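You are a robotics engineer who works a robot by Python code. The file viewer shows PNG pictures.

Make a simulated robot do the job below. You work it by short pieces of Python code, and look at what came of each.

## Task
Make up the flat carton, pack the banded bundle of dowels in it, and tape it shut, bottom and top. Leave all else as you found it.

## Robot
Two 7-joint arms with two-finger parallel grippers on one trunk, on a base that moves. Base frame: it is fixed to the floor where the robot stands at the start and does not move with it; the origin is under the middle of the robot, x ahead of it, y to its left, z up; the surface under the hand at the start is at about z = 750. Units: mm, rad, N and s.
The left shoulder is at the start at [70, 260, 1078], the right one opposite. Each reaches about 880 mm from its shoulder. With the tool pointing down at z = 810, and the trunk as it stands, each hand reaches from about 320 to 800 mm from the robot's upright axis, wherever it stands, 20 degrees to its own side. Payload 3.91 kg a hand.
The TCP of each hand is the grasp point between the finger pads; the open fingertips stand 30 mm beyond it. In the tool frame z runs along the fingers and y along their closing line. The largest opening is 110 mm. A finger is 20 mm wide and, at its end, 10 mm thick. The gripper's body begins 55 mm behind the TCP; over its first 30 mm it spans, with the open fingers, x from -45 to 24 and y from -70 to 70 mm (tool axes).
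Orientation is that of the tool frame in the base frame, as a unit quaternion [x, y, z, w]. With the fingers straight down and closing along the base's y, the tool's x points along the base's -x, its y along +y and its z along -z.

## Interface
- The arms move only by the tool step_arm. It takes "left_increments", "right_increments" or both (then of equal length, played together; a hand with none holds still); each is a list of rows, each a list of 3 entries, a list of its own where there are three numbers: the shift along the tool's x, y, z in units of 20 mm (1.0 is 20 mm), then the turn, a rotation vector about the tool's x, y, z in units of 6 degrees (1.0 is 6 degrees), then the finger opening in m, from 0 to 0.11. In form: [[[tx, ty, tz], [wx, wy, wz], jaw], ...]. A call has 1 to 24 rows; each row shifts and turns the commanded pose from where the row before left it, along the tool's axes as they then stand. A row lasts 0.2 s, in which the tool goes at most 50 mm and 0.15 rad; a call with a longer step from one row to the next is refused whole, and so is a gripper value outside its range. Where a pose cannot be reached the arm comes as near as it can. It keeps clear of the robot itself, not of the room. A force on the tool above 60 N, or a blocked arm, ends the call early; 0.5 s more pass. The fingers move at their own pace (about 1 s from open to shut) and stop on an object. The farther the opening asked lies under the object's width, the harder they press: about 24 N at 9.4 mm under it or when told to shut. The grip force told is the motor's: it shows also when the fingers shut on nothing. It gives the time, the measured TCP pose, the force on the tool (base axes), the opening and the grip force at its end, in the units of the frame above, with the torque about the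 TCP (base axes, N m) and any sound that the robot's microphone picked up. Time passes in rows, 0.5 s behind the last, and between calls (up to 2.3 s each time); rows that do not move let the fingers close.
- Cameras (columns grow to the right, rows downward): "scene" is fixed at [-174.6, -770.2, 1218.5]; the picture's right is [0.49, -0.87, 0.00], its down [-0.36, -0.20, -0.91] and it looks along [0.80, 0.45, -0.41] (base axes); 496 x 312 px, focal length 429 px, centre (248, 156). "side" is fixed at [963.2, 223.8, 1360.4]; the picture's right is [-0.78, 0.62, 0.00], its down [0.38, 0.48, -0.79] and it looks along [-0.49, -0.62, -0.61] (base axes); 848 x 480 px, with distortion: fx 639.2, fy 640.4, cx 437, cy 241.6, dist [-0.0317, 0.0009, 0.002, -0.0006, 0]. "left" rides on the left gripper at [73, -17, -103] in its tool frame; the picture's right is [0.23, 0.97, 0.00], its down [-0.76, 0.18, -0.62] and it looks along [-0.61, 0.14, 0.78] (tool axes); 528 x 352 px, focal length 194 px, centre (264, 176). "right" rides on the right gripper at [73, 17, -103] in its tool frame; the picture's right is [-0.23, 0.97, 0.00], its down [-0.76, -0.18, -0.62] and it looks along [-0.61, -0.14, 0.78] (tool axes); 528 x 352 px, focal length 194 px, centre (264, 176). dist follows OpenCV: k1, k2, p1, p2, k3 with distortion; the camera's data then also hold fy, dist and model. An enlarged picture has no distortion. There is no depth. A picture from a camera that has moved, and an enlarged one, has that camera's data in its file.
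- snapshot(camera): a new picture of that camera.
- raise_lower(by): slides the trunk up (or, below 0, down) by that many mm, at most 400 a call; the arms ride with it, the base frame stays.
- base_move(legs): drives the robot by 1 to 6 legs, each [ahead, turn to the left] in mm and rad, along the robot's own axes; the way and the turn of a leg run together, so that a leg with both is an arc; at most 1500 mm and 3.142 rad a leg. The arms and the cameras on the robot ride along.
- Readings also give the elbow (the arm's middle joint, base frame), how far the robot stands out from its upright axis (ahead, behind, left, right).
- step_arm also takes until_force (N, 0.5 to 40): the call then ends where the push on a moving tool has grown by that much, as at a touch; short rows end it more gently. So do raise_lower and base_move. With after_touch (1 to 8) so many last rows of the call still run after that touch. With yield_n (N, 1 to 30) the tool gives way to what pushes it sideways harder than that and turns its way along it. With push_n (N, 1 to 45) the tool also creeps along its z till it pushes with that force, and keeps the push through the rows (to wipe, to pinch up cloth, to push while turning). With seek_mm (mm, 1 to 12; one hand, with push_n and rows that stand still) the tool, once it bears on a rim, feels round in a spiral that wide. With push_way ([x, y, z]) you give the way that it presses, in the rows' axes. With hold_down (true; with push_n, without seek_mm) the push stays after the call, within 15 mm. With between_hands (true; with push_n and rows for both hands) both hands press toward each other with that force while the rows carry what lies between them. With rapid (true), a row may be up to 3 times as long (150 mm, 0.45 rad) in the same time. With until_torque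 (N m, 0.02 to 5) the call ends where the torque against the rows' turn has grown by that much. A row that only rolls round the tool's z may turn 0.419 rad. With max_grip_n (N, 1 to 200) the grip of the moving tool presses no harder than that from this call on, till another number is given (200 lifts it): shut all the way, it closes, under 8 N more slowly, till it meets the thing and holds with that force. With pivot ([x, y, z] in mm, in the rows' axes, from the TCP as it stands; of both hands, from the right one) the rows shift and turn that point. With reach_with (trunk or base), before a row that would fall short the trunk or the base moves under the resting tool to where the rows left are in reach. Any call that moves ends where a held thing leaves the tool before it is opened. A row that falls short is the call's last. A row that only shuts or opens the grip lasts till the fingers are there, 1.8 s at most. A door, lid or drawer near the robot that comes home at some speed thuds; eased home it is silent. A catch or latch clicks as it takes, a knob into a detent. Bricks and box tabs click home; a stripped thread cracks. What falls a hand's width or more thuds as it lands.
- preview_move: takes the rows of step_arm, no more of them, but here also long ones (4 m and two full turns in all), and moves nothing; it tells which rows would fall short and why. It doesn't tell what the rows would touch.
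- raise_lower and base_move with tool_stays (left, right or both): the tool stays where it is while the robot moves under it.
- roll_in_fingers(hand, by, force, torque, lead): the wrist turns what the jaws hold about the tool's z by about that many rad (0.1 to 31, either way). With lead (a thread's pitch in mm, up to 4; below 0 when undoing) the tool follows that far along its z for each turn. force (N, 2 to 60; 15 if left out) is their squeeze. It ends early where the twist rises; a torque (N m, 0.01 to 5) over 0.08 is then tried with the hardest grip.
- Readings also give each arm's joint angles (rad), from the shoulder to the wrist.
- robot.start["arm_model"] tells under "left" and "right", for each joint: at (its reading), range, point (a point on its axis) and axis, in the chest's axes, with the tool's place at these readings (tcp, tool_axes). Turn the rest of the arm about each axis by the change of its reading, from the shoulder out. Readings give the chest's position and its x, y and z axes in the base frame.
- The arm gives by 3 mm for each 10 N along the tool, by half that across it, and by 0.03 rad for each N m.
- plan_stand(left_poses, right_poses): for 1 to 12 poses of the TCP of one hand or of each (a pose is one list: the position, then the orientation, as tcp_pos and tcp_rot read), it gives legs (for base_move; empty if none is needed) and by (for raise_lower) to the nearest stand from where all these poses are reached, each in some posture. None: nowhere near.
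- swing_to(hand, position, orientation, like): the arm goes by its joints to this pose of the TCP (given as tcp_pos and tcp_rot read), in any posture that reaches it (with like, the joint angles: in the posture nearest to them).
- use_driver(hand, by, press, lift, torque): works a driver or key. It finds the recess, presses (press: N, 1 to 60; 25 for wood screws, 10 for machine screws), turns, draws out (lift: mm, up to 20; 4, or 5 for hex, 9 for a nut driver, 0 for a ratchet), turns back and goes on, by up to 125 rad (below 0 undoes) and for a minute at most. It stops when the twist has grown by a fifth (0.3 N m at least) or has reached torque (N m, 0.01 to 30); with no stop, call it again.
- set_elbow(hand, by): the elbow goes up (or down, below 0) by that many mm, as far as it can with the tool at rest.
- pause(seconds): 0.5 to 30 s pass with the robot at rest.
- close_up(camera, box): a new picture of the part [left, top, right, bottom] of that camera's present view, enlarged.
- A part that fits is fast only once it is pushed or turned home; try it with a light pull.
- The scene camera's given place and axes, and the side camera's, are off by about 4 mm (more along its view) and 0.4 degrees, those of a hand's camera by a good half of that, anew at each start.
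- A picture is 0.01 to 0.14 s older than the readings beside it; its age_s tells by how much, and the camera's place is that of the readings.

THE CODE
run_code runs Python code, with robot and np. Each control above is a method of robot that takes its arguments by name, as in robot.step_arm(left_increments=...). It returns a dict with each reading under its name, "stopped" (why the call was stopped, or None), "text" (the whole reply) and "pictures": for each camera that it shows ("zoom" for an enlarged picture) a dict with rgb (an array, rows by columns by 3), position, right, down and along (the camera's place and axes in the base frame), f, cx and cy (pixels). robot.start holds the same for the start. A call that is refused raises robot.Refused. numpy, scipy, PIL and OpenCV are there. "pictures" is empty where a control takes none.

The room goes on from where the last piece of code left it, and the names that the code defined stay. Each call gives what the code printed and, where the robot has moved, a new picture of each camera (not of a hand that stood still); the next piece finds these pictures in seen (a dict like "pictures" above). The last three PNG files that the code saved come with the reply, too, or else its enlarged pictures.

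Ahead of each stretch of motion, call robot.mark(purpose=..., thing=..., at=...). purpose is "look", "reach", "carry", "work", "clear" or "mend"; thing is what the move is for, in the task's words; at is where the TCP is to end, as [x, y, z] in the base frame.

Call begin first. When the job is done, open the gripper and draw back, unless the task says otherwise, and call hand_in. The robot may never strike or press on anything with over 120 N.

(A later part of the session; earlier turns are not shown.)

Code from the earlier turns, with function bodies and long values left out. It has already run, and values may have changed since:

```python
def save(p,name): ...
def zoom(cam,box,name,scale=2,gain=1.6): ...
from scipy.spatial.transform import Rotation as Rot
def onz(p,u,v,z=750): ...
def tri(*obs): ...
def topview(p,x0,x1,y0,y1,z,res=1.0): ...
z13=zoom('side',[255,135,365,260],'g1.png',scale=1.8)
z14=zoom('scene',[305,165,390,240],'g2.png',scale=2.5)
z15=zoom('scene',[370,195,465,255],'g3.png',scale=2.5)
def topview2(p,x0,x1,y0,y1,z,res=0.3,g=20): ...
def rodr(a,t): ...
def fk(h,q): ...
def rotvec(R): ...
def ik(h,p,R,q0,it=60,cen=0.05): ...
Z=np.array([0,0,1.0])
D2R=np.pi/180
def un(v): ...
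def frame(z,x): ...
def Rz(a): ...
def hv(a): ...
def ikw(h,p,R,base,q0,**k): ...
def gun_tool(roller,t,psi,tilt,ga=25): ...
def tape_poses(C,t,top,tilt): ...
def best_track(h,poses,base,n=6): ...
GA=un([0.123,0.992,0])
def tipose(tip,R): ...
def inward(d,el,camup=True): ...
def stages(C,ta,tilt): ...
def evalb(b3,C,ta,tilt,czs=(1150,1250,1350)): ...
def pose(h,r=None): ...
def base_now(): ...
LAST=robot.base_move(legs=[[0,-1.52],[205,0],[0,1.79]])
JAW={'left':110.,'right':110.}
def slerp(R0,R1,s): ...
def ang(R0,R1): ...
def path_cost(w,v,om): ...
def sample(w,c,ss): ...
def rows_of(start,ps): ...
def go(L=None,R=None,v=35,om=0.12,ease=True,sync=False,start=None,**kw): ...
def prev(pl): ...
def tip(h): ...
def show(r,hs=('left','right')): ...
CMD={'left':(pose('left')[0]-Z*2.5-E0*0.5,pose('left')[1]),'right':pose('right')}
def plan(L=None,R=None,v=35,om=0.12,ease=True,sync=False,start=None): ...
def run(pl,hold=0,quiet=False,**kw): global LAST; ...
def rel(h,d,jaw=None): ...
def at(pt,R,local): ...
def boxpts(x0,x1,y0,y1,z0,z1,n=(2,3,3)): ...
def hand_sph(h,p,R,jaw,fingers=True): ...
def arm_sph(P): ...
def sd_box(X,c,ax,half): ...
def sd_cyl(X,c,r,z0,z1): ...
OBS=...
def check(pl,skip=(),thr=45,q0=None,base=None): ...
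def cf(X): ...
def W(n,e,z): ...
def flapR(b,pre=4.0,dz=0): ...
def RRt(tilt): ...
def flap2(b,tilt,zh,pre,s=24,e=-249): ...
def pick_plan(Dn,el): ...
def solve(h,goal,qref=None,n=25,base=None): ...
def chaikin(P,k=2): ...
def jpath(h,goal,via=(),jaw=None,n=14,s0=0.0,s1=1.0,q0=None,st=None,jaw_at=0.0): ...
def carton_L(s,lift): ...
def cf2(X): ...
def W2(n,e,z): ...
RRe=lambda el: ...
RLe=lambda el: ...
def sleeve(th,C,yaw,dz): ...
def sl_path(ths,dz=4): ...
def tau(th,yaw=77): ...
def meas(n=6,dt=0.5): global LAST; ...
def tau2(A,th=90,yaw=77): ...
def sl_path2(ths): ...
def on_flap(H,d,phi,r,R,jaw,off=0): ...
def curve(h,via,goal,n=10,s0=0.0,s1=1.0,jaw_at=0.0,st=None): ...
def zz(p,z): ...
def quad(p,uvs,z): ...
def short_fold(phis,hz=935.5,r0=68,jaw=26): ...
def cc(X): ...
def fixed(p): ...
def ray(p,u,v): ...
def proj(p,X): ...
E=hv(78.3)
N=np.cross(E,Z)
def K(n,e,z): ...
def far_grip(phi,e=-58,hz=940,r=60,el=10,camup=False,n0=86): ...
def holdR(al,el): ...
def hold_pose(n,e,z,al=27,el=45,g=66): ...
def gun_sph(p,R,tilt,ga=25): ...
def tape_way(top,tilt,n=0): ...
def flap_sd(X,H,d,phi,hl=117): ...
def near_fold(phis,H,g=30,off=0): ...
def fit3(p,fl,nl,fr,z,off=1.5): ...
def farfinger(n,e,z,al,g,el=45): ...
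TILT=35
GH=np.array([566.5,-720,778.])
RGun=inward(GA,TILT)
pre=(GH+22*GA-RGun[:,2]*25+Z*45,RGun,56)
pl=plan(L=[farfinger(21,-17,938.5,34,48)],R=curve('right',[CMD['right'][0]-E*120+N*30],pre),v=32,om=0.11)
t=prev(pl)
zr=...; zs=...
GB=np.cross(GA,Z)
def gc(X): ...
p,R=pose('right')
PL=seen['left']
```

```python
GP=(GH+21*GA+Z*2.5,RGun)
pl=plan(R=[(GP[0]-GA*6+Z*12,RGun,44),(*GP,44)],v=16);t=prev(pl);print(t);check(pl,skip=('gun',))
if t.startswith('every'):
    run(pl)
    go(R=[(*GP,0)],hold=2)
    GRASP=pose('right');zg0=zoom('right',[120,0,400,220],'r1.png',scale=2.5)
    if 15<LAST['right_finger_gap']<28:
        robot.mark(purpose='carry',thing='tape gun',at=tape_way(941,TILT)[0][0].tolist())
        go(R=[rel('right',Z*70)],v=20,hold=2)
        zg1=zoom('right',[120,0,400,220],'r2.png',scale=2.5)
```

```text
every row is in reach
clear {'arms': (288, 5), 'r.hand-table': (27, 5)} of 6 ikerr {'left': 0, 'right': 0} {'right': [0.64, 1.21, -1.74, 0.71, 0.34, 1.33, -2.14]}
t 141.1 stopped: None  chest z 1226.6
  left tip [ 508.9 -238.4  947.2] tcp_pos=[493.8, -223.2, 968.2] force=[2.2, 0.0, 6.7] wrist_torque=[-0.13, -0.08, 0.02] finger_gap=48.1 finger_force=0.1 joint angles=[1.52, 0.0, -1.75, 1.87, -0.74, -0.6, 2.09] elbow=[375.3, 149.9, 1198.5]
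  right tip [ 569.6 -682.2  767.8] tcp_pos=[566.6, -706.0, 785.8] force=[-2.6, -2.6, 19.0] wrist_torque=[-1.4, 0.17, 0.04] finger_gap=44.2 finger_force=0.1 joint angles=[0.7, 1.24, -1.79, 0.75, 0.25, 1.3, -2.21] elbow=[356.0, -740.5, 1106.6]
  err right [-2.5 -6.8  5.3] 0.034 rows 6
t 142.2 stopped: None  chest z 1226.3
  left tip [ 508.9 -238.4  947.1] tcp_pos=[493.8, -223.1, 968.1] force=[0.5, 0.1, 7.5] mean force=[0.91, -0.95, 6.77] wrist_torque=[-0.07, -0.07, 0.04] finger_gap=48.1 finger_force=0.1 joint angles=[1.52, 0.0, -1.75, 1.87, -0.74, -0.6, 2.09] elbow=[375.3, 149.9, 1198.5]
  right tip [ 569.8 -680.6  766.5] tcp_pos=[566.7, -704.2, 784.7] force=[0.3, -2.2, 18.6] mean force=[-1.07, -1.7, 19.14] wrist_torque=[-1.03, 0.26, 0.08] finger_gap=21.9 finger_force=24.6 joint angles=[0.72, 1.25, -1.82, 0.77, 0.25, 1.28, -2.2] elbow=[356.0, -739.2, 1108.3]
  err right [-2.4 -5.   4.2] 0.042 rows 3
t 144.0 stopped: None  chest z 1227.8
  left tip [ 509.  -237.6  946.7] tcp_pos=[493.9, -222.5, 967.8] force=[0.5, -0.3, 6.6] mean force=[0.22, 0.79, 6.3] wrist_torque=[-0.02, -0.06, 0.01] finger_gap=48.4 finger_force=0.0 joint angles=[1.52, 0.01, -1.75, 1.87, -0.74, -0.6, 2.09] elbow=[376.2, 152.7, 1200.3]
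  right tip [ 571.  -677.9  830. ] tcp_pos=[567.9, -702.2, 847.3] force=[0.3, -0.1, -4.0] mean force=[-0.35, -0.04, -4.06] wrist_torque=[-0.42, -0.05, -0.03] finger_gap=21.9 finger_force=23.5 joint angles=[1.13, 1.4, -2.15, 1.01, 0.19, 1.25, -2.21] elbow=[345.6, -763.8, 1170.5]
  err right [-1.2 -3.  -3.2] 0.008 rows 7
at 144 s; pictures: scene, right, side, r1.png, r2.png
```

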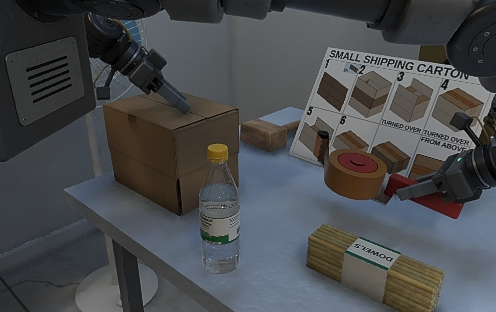

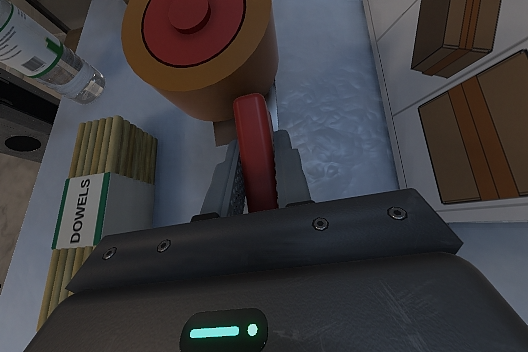

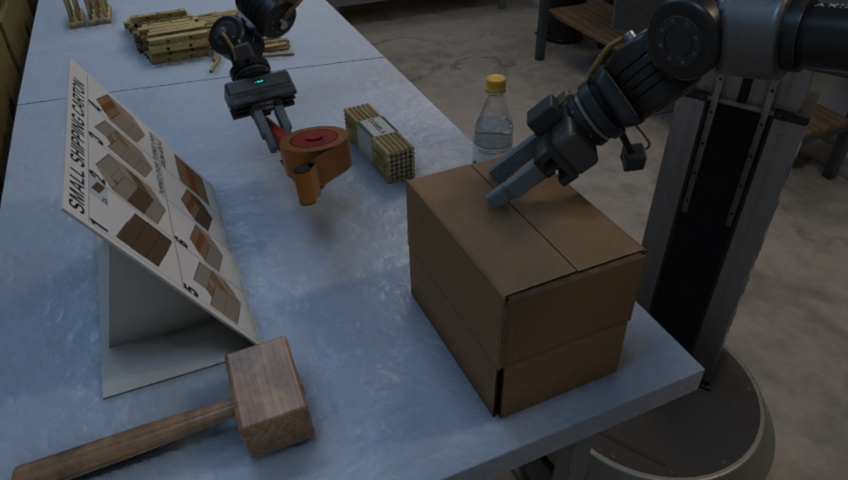

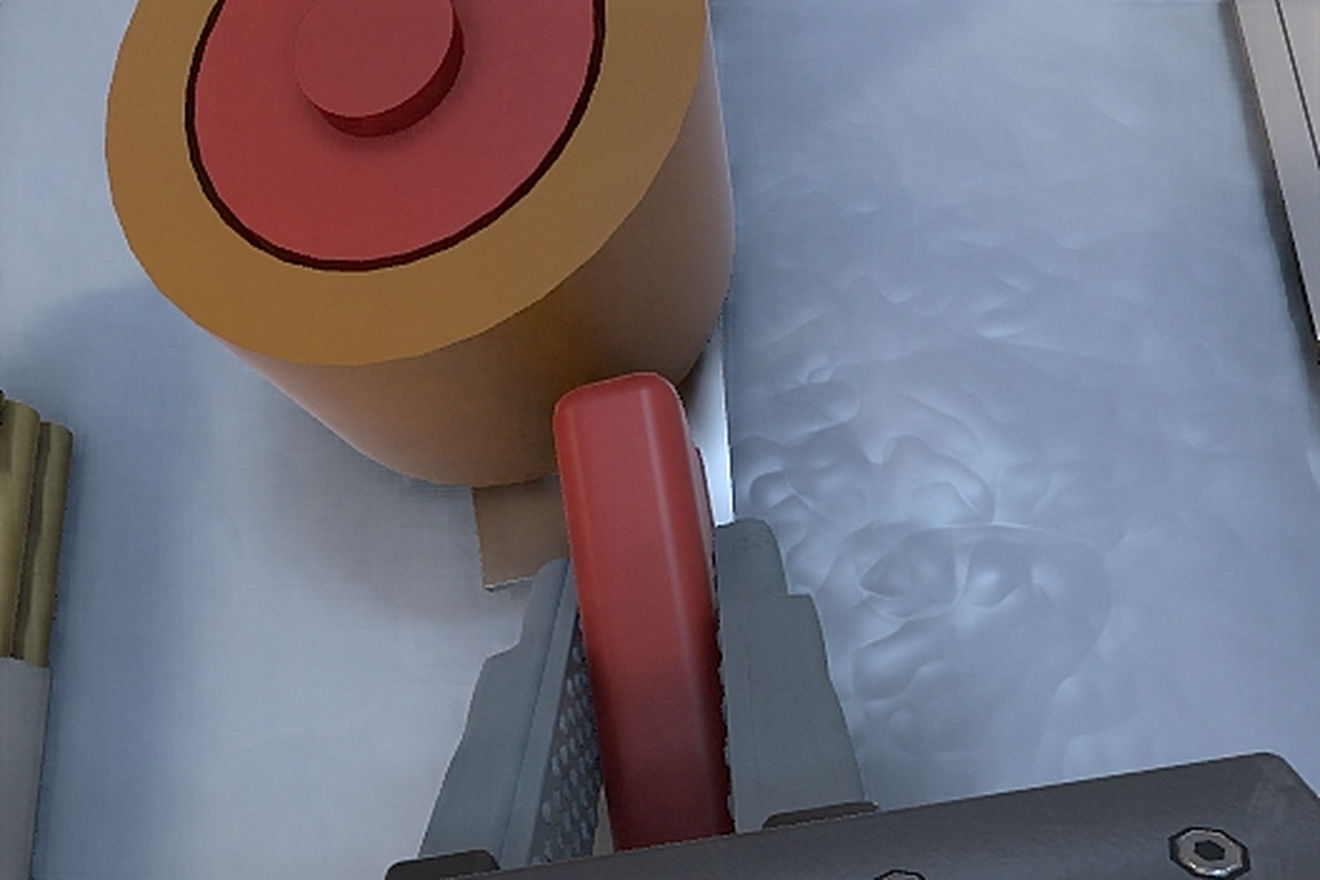

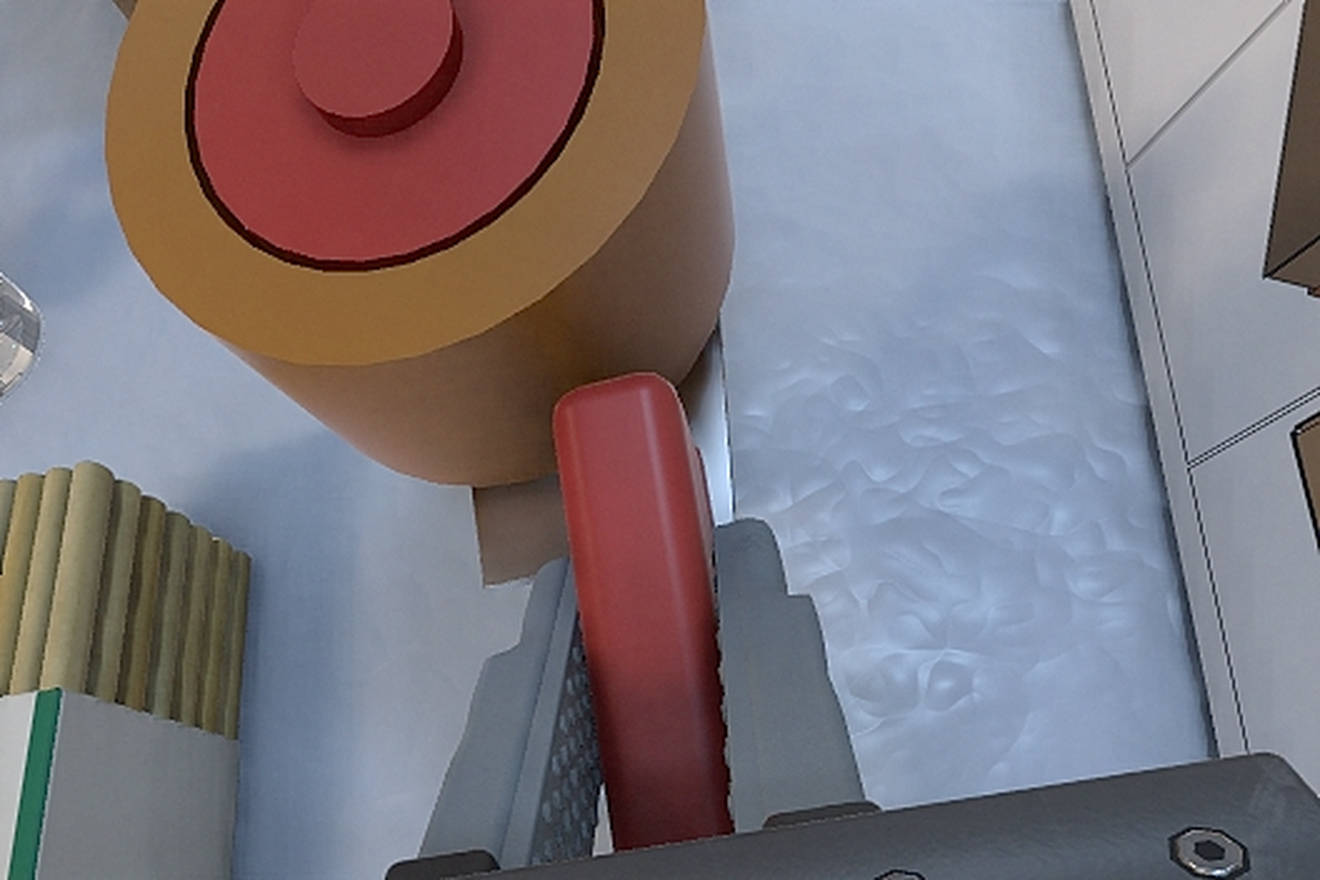

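```python
zs=zoom('side',[235,85,365,215],'a2.png',scale=1.8)
za=zoom('scene',[305,120,410,210],'a1.png',scale=3)
zb=zoom('scene',[370,150,496,230],'a3.png',scale=3)
```

```text
at 144 s; pictures: a2.png, a1.png, a3.png
```

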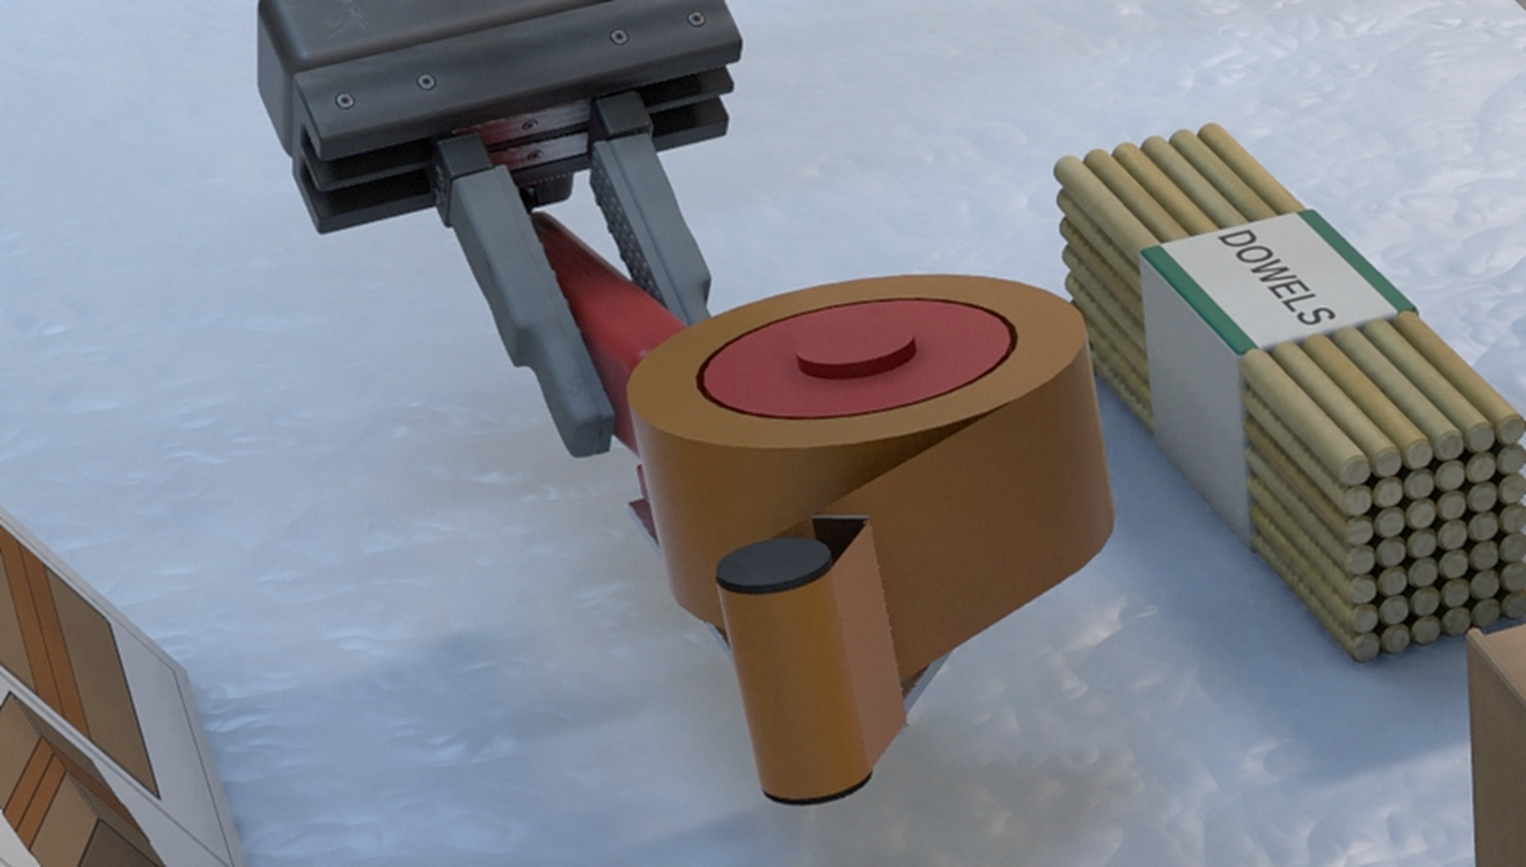

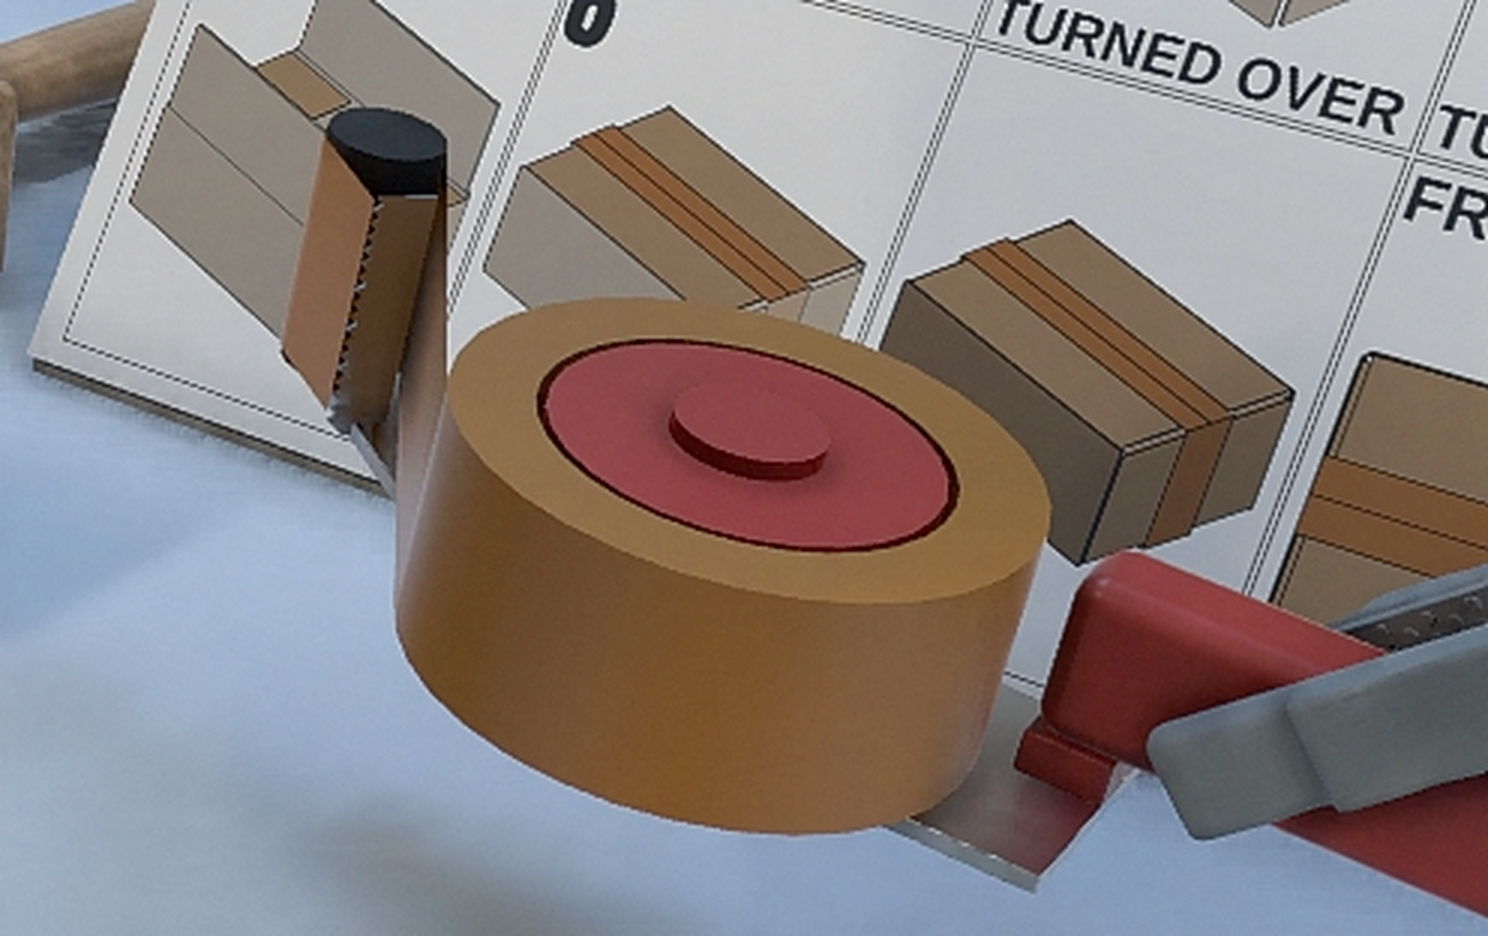

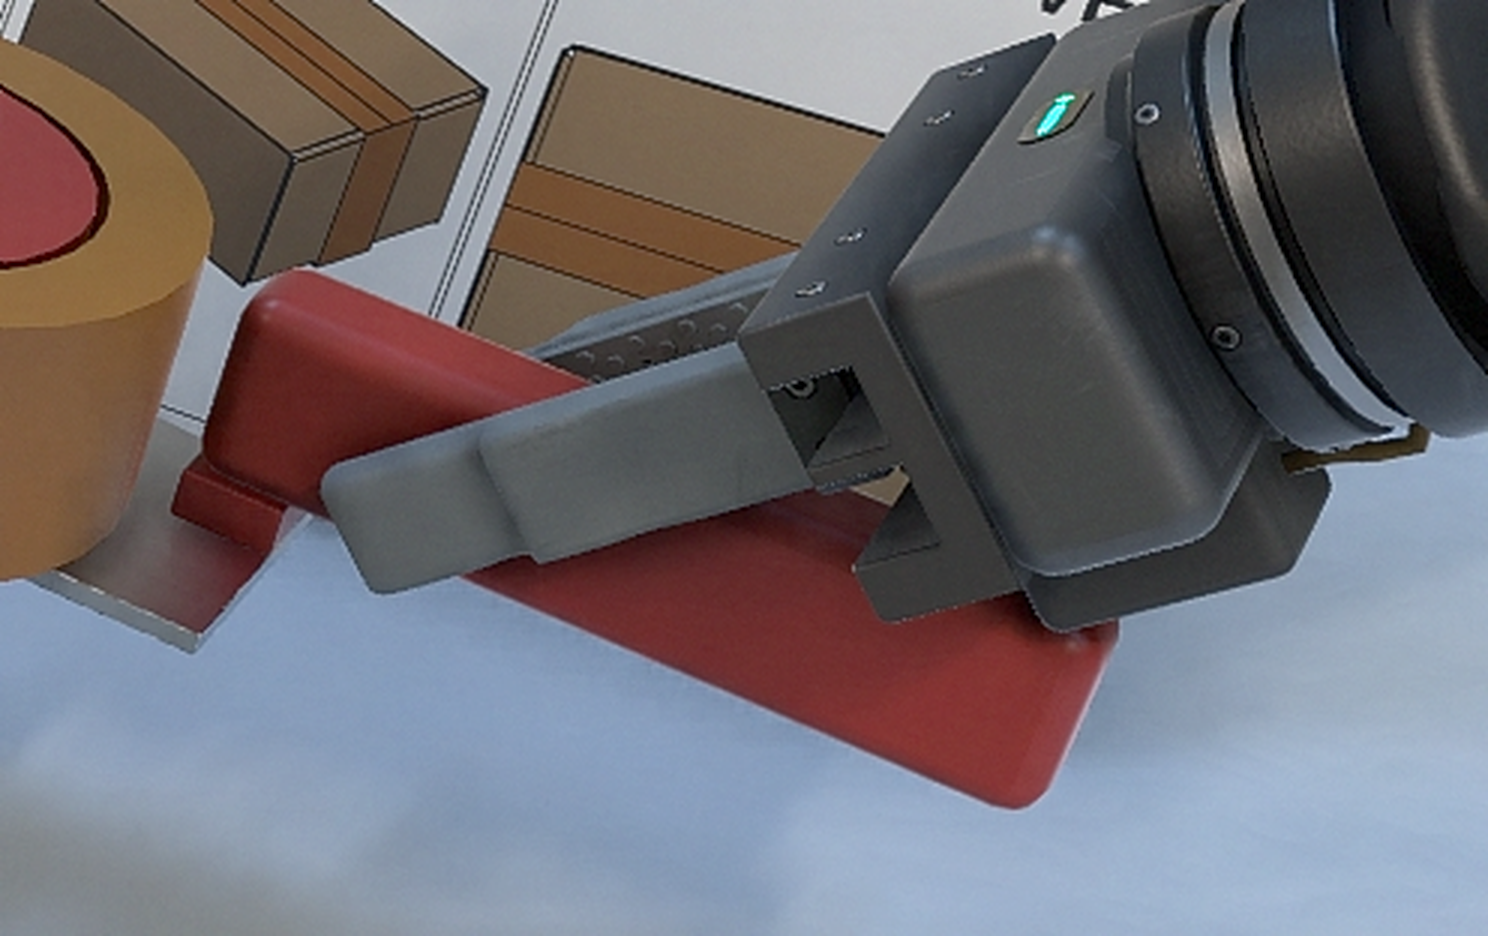

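```python
from scipy.optimize import least_squares
def gl_(X): X=np.array(X)-GH; return np.array([X@GA,X@GB,X[2]])
GPT={'roller':gl_(tri((z13,773,607),(z14,309,60))[0]),'hub':gl_(tri((z13,841,302),(z14,659,314))[0]),'btip':gl_(tri((z13,866,549),(z14,297,123))[0]),'plate':gl_(onz(z14,988,731,752.5)),'hend':gl_(tri((z13,477,48),(z15,1112,410))[0])}
print(GPT)
def fit_gun(obs,x0=None,prior=True):
    p,R=pose('right')
    def G(x):
        t=x[3];a=np.array([np.sin(t),0,np.cos(t)]);c=np.array([np.cos(t),0,-np.sin(t)]);M=Rot.from_rotvec(a*x[4]+c*x[5]).as_matrix()@np.column_stack([a,np.cross(a,c),c]);return x[:3],M
    def res(x):
        o,M=G(x);r=[]
        for k,pp,u,v in obs:
            X=p+R@(o+M@GPT[k]);oo,d=ray(pp,u,v);r+=list((X-oo)-d*((X-oo)@d))
        return np.r_[r,x[1]*0.3,x[4]*60,x[5]*30]
    s=least_squares(res,[0,0,-15,0.75,0,0]);o,M=G(s.x);print('tilt',s.x[3]/D2R,'roll,yaw',s.x[4:]/D2R,'origin',o,'TCP in gun',M.T@-o,'res',np.abs(s.fun).max().round(1));return o,M
GO,GM=fit_gun([('roller',zs,774,561),('roller',za,387,135),('hub',zs,856,345),('hub',za,751,422),('btip',zs,868,518),('btip',za,376,196),('plate',za,1038,877),('hub',zg1,373,45)])
print(GM@np.eye(3)*100)
```

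```text
{'roller': array([231. ,  34.1,  26.9]), 'hub': array([126.2, -26.2,  28.2]), 'btip': array([220. ,   8.1,  26. ]), 'plate': array([ 50.3, -41.2, -25.5]), 'hend': array([-60.2,  -1.3,  15.6])}
tilt 42.596787371256816 roll,yaw [ 0.1 -0.5] origin [-18.1  -1.3  -9.8] TCP in gun [19.5  1.1  6.7] res 2.8
[[ 67.7  -0.7  73.6]
 [  0.9 100.    0.1]
 [ 73.6  -0.6 -67.7]]
at 144 s; pictures: none, as the robot has not moved
```

```python
C=K(4,1,0);E=hv(76.9);N=np.cross(E,Z);TOP=940.5
ROL=np.array([231,34.1,0])
def gunp(e,z,psi,n=0,roll=0):
    t=-E;a=-(t*np.cos(psi*D2R)+Z*np.sin(psi*D2R));c=np.cross(t,-Z);M=rodr(E,roll*D2R)@np.column_stack([a,np.cross(a,c),c])
    R=M@GM.T;return K(n,e,z)-R@(GO+GM@ROL),R
GPTS=np.array([(x,y,z) for x,y in [(231+12.5*np.cos(t),34+12.5*np.sin(t)) for t in np.arange(0,6.28,0.4)]+[(126+54*np.cos(t),-26+54*np.sin(t)) for t in np.arange(0,6.28,0.3)]+[(220,7),(205,30),(180,22),(50,15),(50,-42),(-65,0)] for z in (-28,0,28)])
def gun_pts(p,R): return p+(GO+GPTS@GM.T)@R.T
def roller_now():
    p,R=pose('right');a=R@GM[:,0];return cc(p+R@(GO+GM@ROL)),round(np.arctan2(-a[2],a@E)/D2R,1)
OBS.pop('gun',None)
def sd_carton(X): return sd_box(X,K(0,0,(750+TOP)/2),[N,E,Z],np.array([88,122.5,(TOP-750)/2]))
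def gcheck(pl):
    res={}
    for i,s in enumerate(pl['right'][1]):
        G=gun_pts(*s[:2]);l=pl['left'][1][i] if 'left' in pl else (*CMD['left'],JAW['left']);X,r=hand_sph('left',*l)
        d={k:f(G).min() for k,f in OBS.items()};d['carton']=sd_carton(G).min();d['lefthand']=(np.linalg.norm(X[:,None]-G[None],axis=2)-r[:,None]).min()
        for k,v in d.items():
            if v<res.get(k,(60,))[0]:res[k]=(round(v),i)
    print('gun clear',res)
CMD['right']=(pose('right')[0]+Z*1.0,rodr(GB,0.012)@pose('right')[1])
g0=gunp(152,TOP-42,90);g1=gunp(158,TOP+55,90,n=25)
print(g0[0],g1[0],np.round(solve('right',g1),2))
w=jpath('right',g1,via=[[575,-620,1050],[620,-350,1230]],s1=0.85)+[g0]
pl=plan(R=w,v=38,om=0.11);t=prev(pl);print(t);check(pl);gcheck(pl)
```

```text
[ 558.6  -13.5 1110. ] [ 584.4  -13.3 1207. ] [ 1.8 -0.1 -2.2  0.4  0.4  2.   1.6]
every row is in reach
clear {'arms': (85, 31)} of 33 ikerr {'left': 0, 'right': 36} {'right': [1.93, -0.11, -2.41, 0.86, -0.24, 1.57, 0.83]}
gun clear {'lefthand': (35, 25), 'carton': (17, 32)}
at 144 s; pictures: scene, side
```

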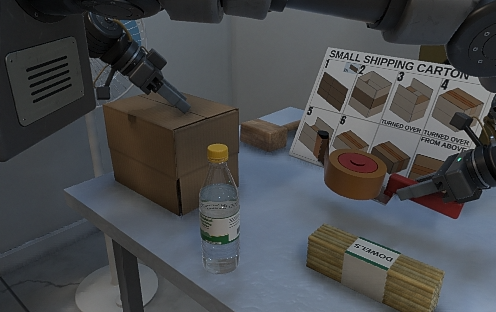

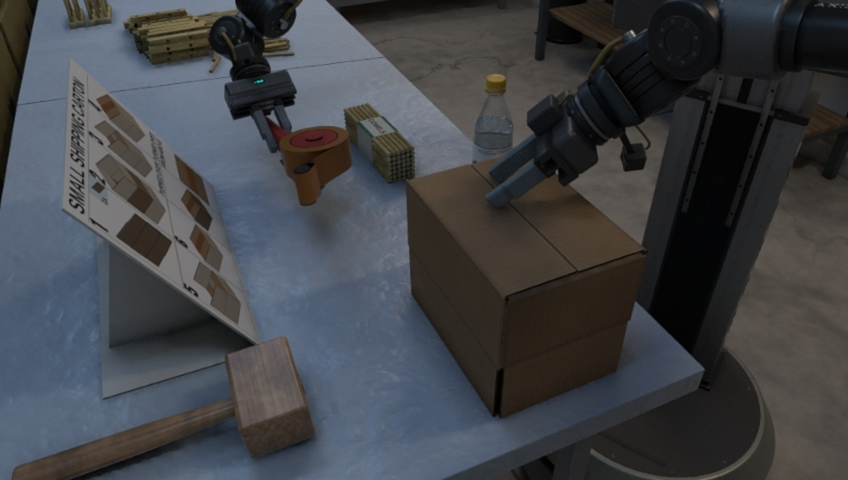

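```python
g0=gunp(148,TOP-42,88);g1=gunp(120,TOP+50,76,n=20)
w=jpath('right',g1,via=[[575,-620,1050],[630,-380,1225]],s1=0.92)+[gunp(148,TOP+25,81,n=8),gunp(153,TOP-5,85),g0]
pl=plan(R=w,v=38,om=0.11);t=prev(pl);print(t);check(pl);gcheck(pl)
if t.startswith('every'):
    robot.mark(purpose='carry',thing='tape gun',at=g0[0].tolist());run(pl,hold=2)
    print(roller_now())
    zs=zoom('side',[440,130,700,400],'a2.png',scale=1.8)
    za=zoom('scene',[90,20,250,150],'a1.png',scale=3)
```

```text
every row is in reach
clear {'arms': (66, 25)} of 29 ikerr {'left': 0, 'right': 4} {'right': [1.93, -0.14, -2.35, 0.82, -0.79, 1.56, 0.31]}
gun clear {'lefthand': (38, 22), 'carton': (13, 28)}
t 152.3 stopped: None  chest z 1227.2
  left tip [ 509.9 -237.8  946.1] tcp_pos=[494.9, -222.6, 967.2] force=[-0.4, -2.0, 7.3] mean force=[-0.17, -0.74, 6.34] wrist_torque=[-0.05, -0.07, 0.01] finger_gap=48.4 finger_force=0.0 joint angles=[1.53, 0.0, -1.77, 1.87, -0.73, -0.59, 2.1] elbow=[372.9, 146.6, 1204.7]
  right tip [ 535.   -16.1 1085. ] tcp_pos=[554.6, -21.6, 1107.0] force=[-0.1, 0.7, -4.2] mean force=[0.33, 0.19, -4.55] wrist_torque=[-0.14, -0.03, 0.0] finger_gap=21.9 finger_force=24.1 joint angles=[1.76, -0.06, -2.44, 0.7, 1.0, 1.67, 1.93] elbow=[506.0, -281.1, 1273.5]
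  err right [-1.5  3.  -4. ] 0.004 rows 31
(array([ -2.7, 150.4, 894.5]), np.float64(88.1))
at 152 s; pictures: scene, right, side, a2.png, a1.png
```

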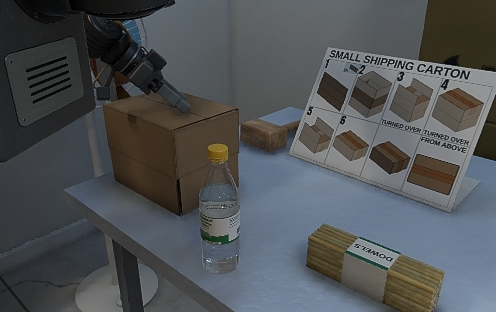

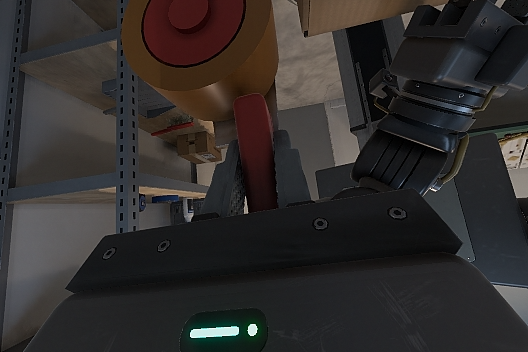

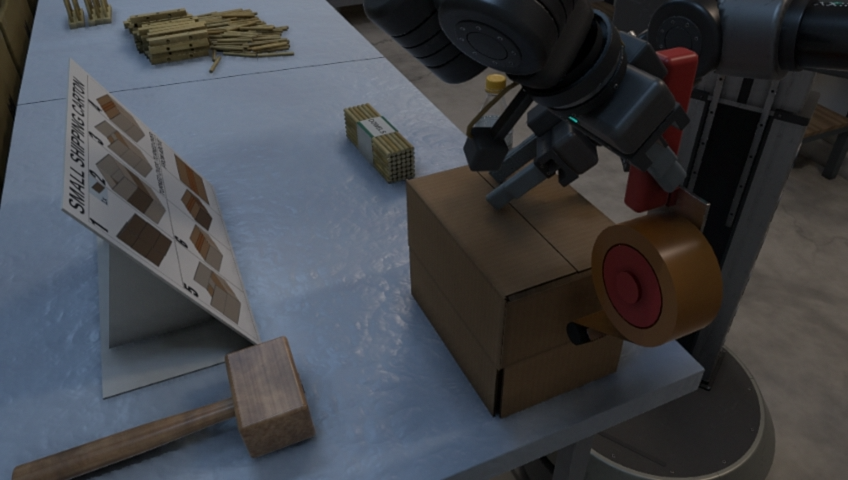

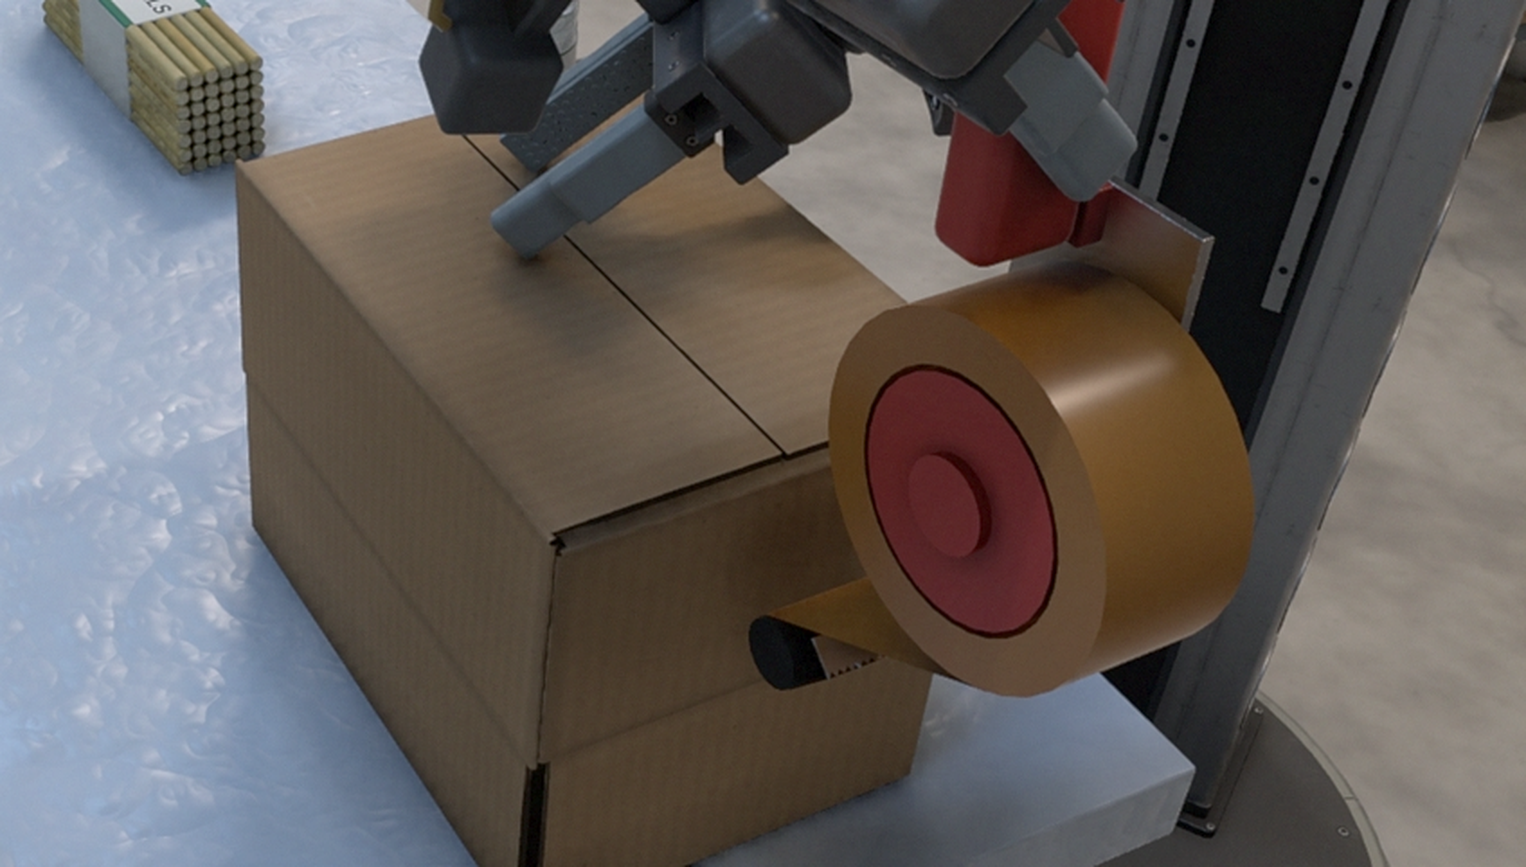

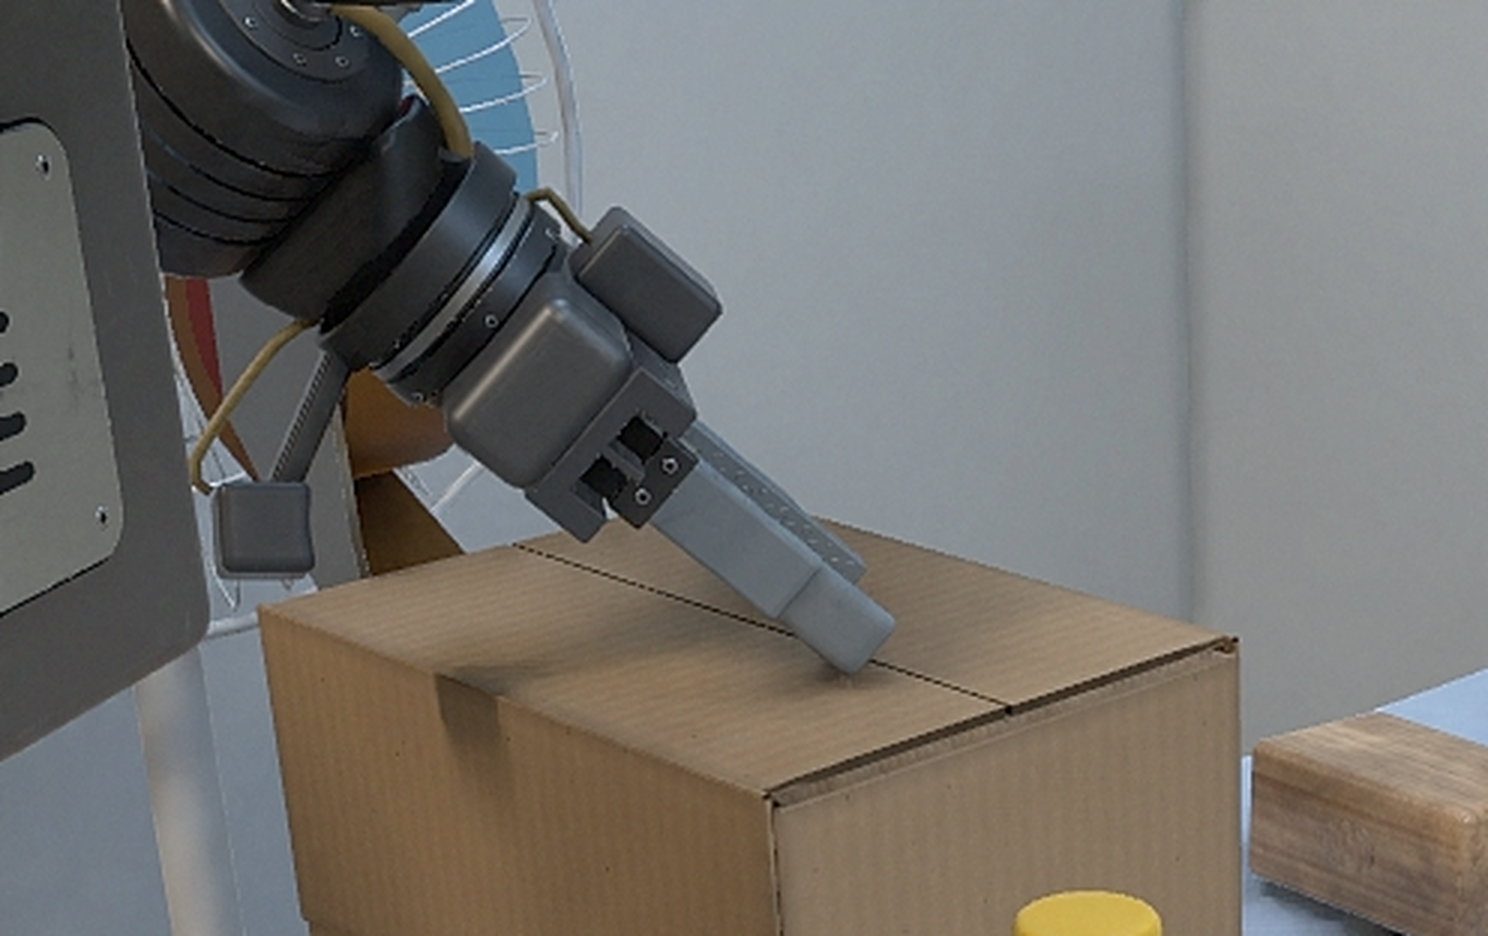

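```python
p,R=pose('right')
def gworld(k):
    p,R=pose('right');return p+R@(GO+GM@GPT[k])
for k,uv in (('roller',(773,652)),('hub',(944,505)),('plate',(1203,240))):
    X=gworld(k);o,d=ray(zs,*uv);print(k,proj(zs,X),uv,'miss',cc(o+d*((X-o)@d))-cc(X))
print('seam L',cc(tri((zs,787,456),(za,514,544))[0]),'far-right',cc(tri((zs,235,160),(za,1239,637))[0]),'seamR',cc(onz(za,1008,707,940.5)),'seamL',cc(onz(za,514,544,940.5)),cc(onz(zs,787,456,940.5)))
print('wall1 top',cc(onz(zs,561,556,935)),'wall2 top',cc(onz(za,779,812,935)),cc(onz(za,1236,653,935)))
w=[gunp(*x) for x in [(135,TOP-42,88),(135,TOP,88),(120,TOP+13,88),(70,TOP+13,88),(0,TOP+13,88),(-60,TOP+13,80),(-105,TOP+13,55),(-120,TOP+13,42),(-135,TOP,32),(-135,TOP-45,32),(-142,TOP-65,60)]]
l1=CMD['left'];l2=(l1[0]-N*60+E*20,l1[1])
pl=plan(L=[l1]*3+[l1,l2]+[l2]*6,R=w,sync=True);print(prev(pl));check(pl)
print(fk('right',np.array(LAST['right_joint angles']))[2][3:]@Rz(base_now()[2]).T+LAST['chest position'])
```

```text
roller [770.4 643.5] (773, 652) miss [ 0.2  2.1 -1.7]
hub [943.2 499.3] (944, 505) miss [ 0.3  1.  -1.1]
plate [1206.5  233.9] (1203, 240) miss [ 0.9  0.2 -1.4]
seam L [  1.3 116.7 938. ] far-right [  90.2 -121.6  937.6] seamR [  -4.2 -124.   940.5] seamL [ -3.4 109.2 940.5] [  3.2 119.1 940.5]
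wall1 top [ 88.1 123.4 935. ] wall2 top [ -87.8 -128.9  935. ] [  83.8 -126.   935. ]
every row is in reach
clear {'arms': (52, 3)} of 23 ikerr {'left': 0, 'right': 158} {'left': [1.39, 0.11, -1.61, 2.1, -0.98, -0.74, 2.16], 'right': [1.88, 0.96, -2.54, 1.4, 1.44, 1.89, 1.61]}
[[ 507.3 -279.9 1276.9]
 [ 677.1 -128.8 1220.8]
 [ 678.3  -56.1 1247.6]
 [ 642.3  -46.2 1207.3]]
at 152 s; pictures: scene, side
```

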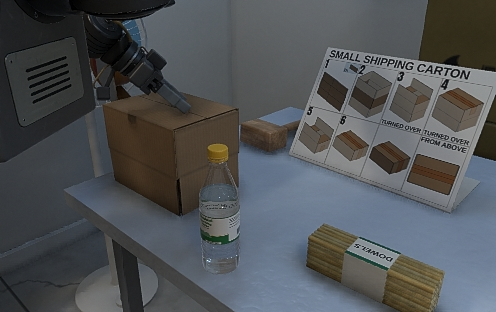

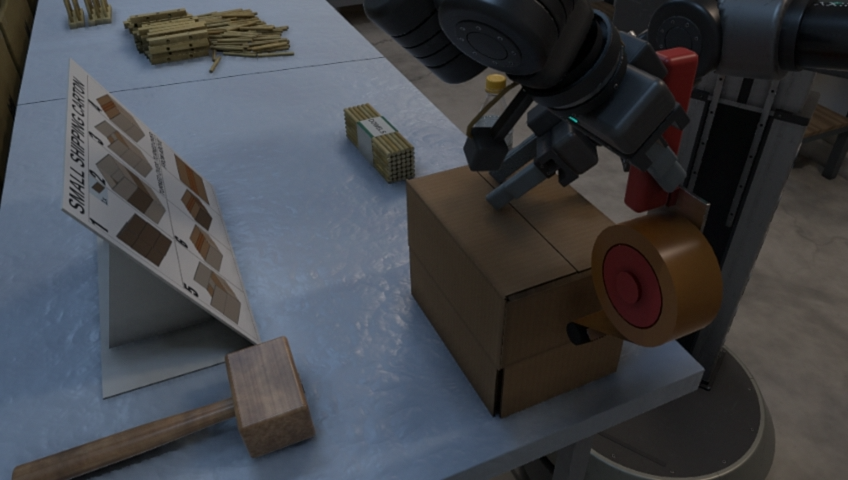

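```python
def manifold(h,goal,q,n=60,step=0.06):
    out=[]
    for sgn in (1,-1):
        qq=np.array(q,float);prevd=None;seq=[]
        for i in range(n):
            pc,Rc,P,A=fk(h,qq);J=np.vstack([np.cross(A,pc-P).T/300,A.T]);d=np.linalg.svd(J)[2][-1]
            if prevd is None: d*=sgn*np.sign(d[4])
            elif d@prevd<0: d=-d
            prevd=d;q2,ep,er,P=ikw(h,*goal,base_now(),qq+d*step,cen=0)
            if ep+300*er>1 or np.linalg.norm(q2-qq)<0.3*step:break
            qq=q2;seq.append((qq.copy(),P[3]))
        out=seq[::-1] if sgn==1 else out+seq
    return out
for q,el in manifold('right',pose('right'),LAST['right_joint angles'])[::6]: print(np.round(q,2).tolist(),el)
```

```text
[1.61, -0.09, -2.14, 0.5, 1.2, 1.98, 2.23] [ 502.2 -261.8 1227.1]
[1.69, -0.07, -2.32, 0.59, 1.12, 1.8, 2.09] [ 506.6 -272.4 1250.8]
[1.79, -0.06, -2.47, 0.73, 0.94, 1.63, 1.85] [ 506.8 -281.9 1285.4]
[1.86, -0.05, -2.51, 0.84, 0.71, 1.55, 1.62] [ 503.8 -286.8 1310.5]
[1.91, -0.04, -2.5, 0.92, 0.46, 1.51, 1.39] [ 500.2 -289.6 1328. ]
[1.93, -0.04, -2.46, 0.96, 0.19, 1.5, 1.16] [ 496.9 -289.6 1338.6]
[1.95, -0.05, -2.41, 0.96, -0.09, 1.5, 0.93] [ 493.6 -286.  1343.6]
[1.94, -0.07, -2.37, 0.94, -0.36, 1.51, 0.71] [ 489.7 -277.8 1344. ]
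[1.94, -0.11, -2.35, 0.87, -0.62, 1.53, 0.47] [ 484.1 -264.1 1340.3]
[1.92, -0.17, -2.37, 0.78, -0.86, 1.59, 0.24] [ 475.4 -244.3 1332.7]
[1.9, -0.25, -2.47, 0.66, -1.05, 1.71, 0.02] [ 463.7 -220.5 1320.3]
at 152 s; pictures: none, as the robot has not moved
```

```python
LAST=robot.set_elbow(hand='right',by=70);show(LAST,('right',));print(roller_now())
OFF=np.array([2.5,-3.5,5.0])  # command minus actual (n,e,z)
def gq(e,z,psi,n=0,roll=0): return gunp(e+OFF[1],z+OFF[2],psi,n+OFF[0],roll)
def gforce():
    p,R=pose('right');F=np.array(LAST.get('right_mean force',LAST['right_force']))+Z*4.25
    com=R@(GO+GM@[118,-12,-5]);T=np.array(LAST['right_wrist_torque'])-np.cross(com/1000,-Z*4.25)
    FL=np.array(LAST.get('left_mean force',LAST['left_force']))
    print('roller',*roller_now(),'F(n,e,z)',np.array([F@N,F@E,F[2]]),'T',np.round([T@N,T@E,T[2]],2).tolist(),'gap',LAST['right_finger_gap'],'| left F',np.array([FL@N,FL@E,FL[2]]),cc(tip('left')))
gforce()
robot.mark(purpose='work',thing='tape on the carton bottom',at=gq(-135,TOP-50,32)[0].tolist())
go(L=[rel('left',-Z*2.5)],R=[gq(131,TOP-47,88)],v=4,hold=3,quiet=True);gforce()
zs=zoom('side',[490,250,640,370],'a2.png',scale=1.8)
```

```text
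t 153.7 stopped: None  chest z 1227.3
  right tip [ 534.3  -15.4 1085. ] tcp_pos=[554.1, -20.7, 1106.9] force=[-0.3, 0.5, -2.7] wrist_torque=[-0.09, -0.03, 0.03] finger_gap=21.9 finger_force=23.6 joint angles=[1.94, -0.05, -2.45, 0.96, 0.14, 1.5, 1.13] elbow=[492.9, -285.4, 1338.9]
(array([ -3.9, 150. , 894.6]), np.float64(88.4))
roller [ -3.9 150.  894.6] 88.4 F(n,e,z) [-0.4  0.4  1.5] T [-0.01, 0.0, 0.03] gap 21.9 | left F [ 0.  -0.5  7.7] [ 10.  -44.6 946.1]
  err left [1.2 0.2 2.4] 0.012 rows 10
  err right [-1.9  3.8 -2.9] 0.005 rows 10
roller [ -0.6 131.6 895.5] 87.8 F(n,e,z) [ 0.1  1.7 -0.3] T [0.39, 0.02, -0.07] gap 21.9 | left F [ 1.1 -1.6  9.9] [  9.7 -44.5 945.7]
at 156 s; pictures: scene, right, side, a2.png
```

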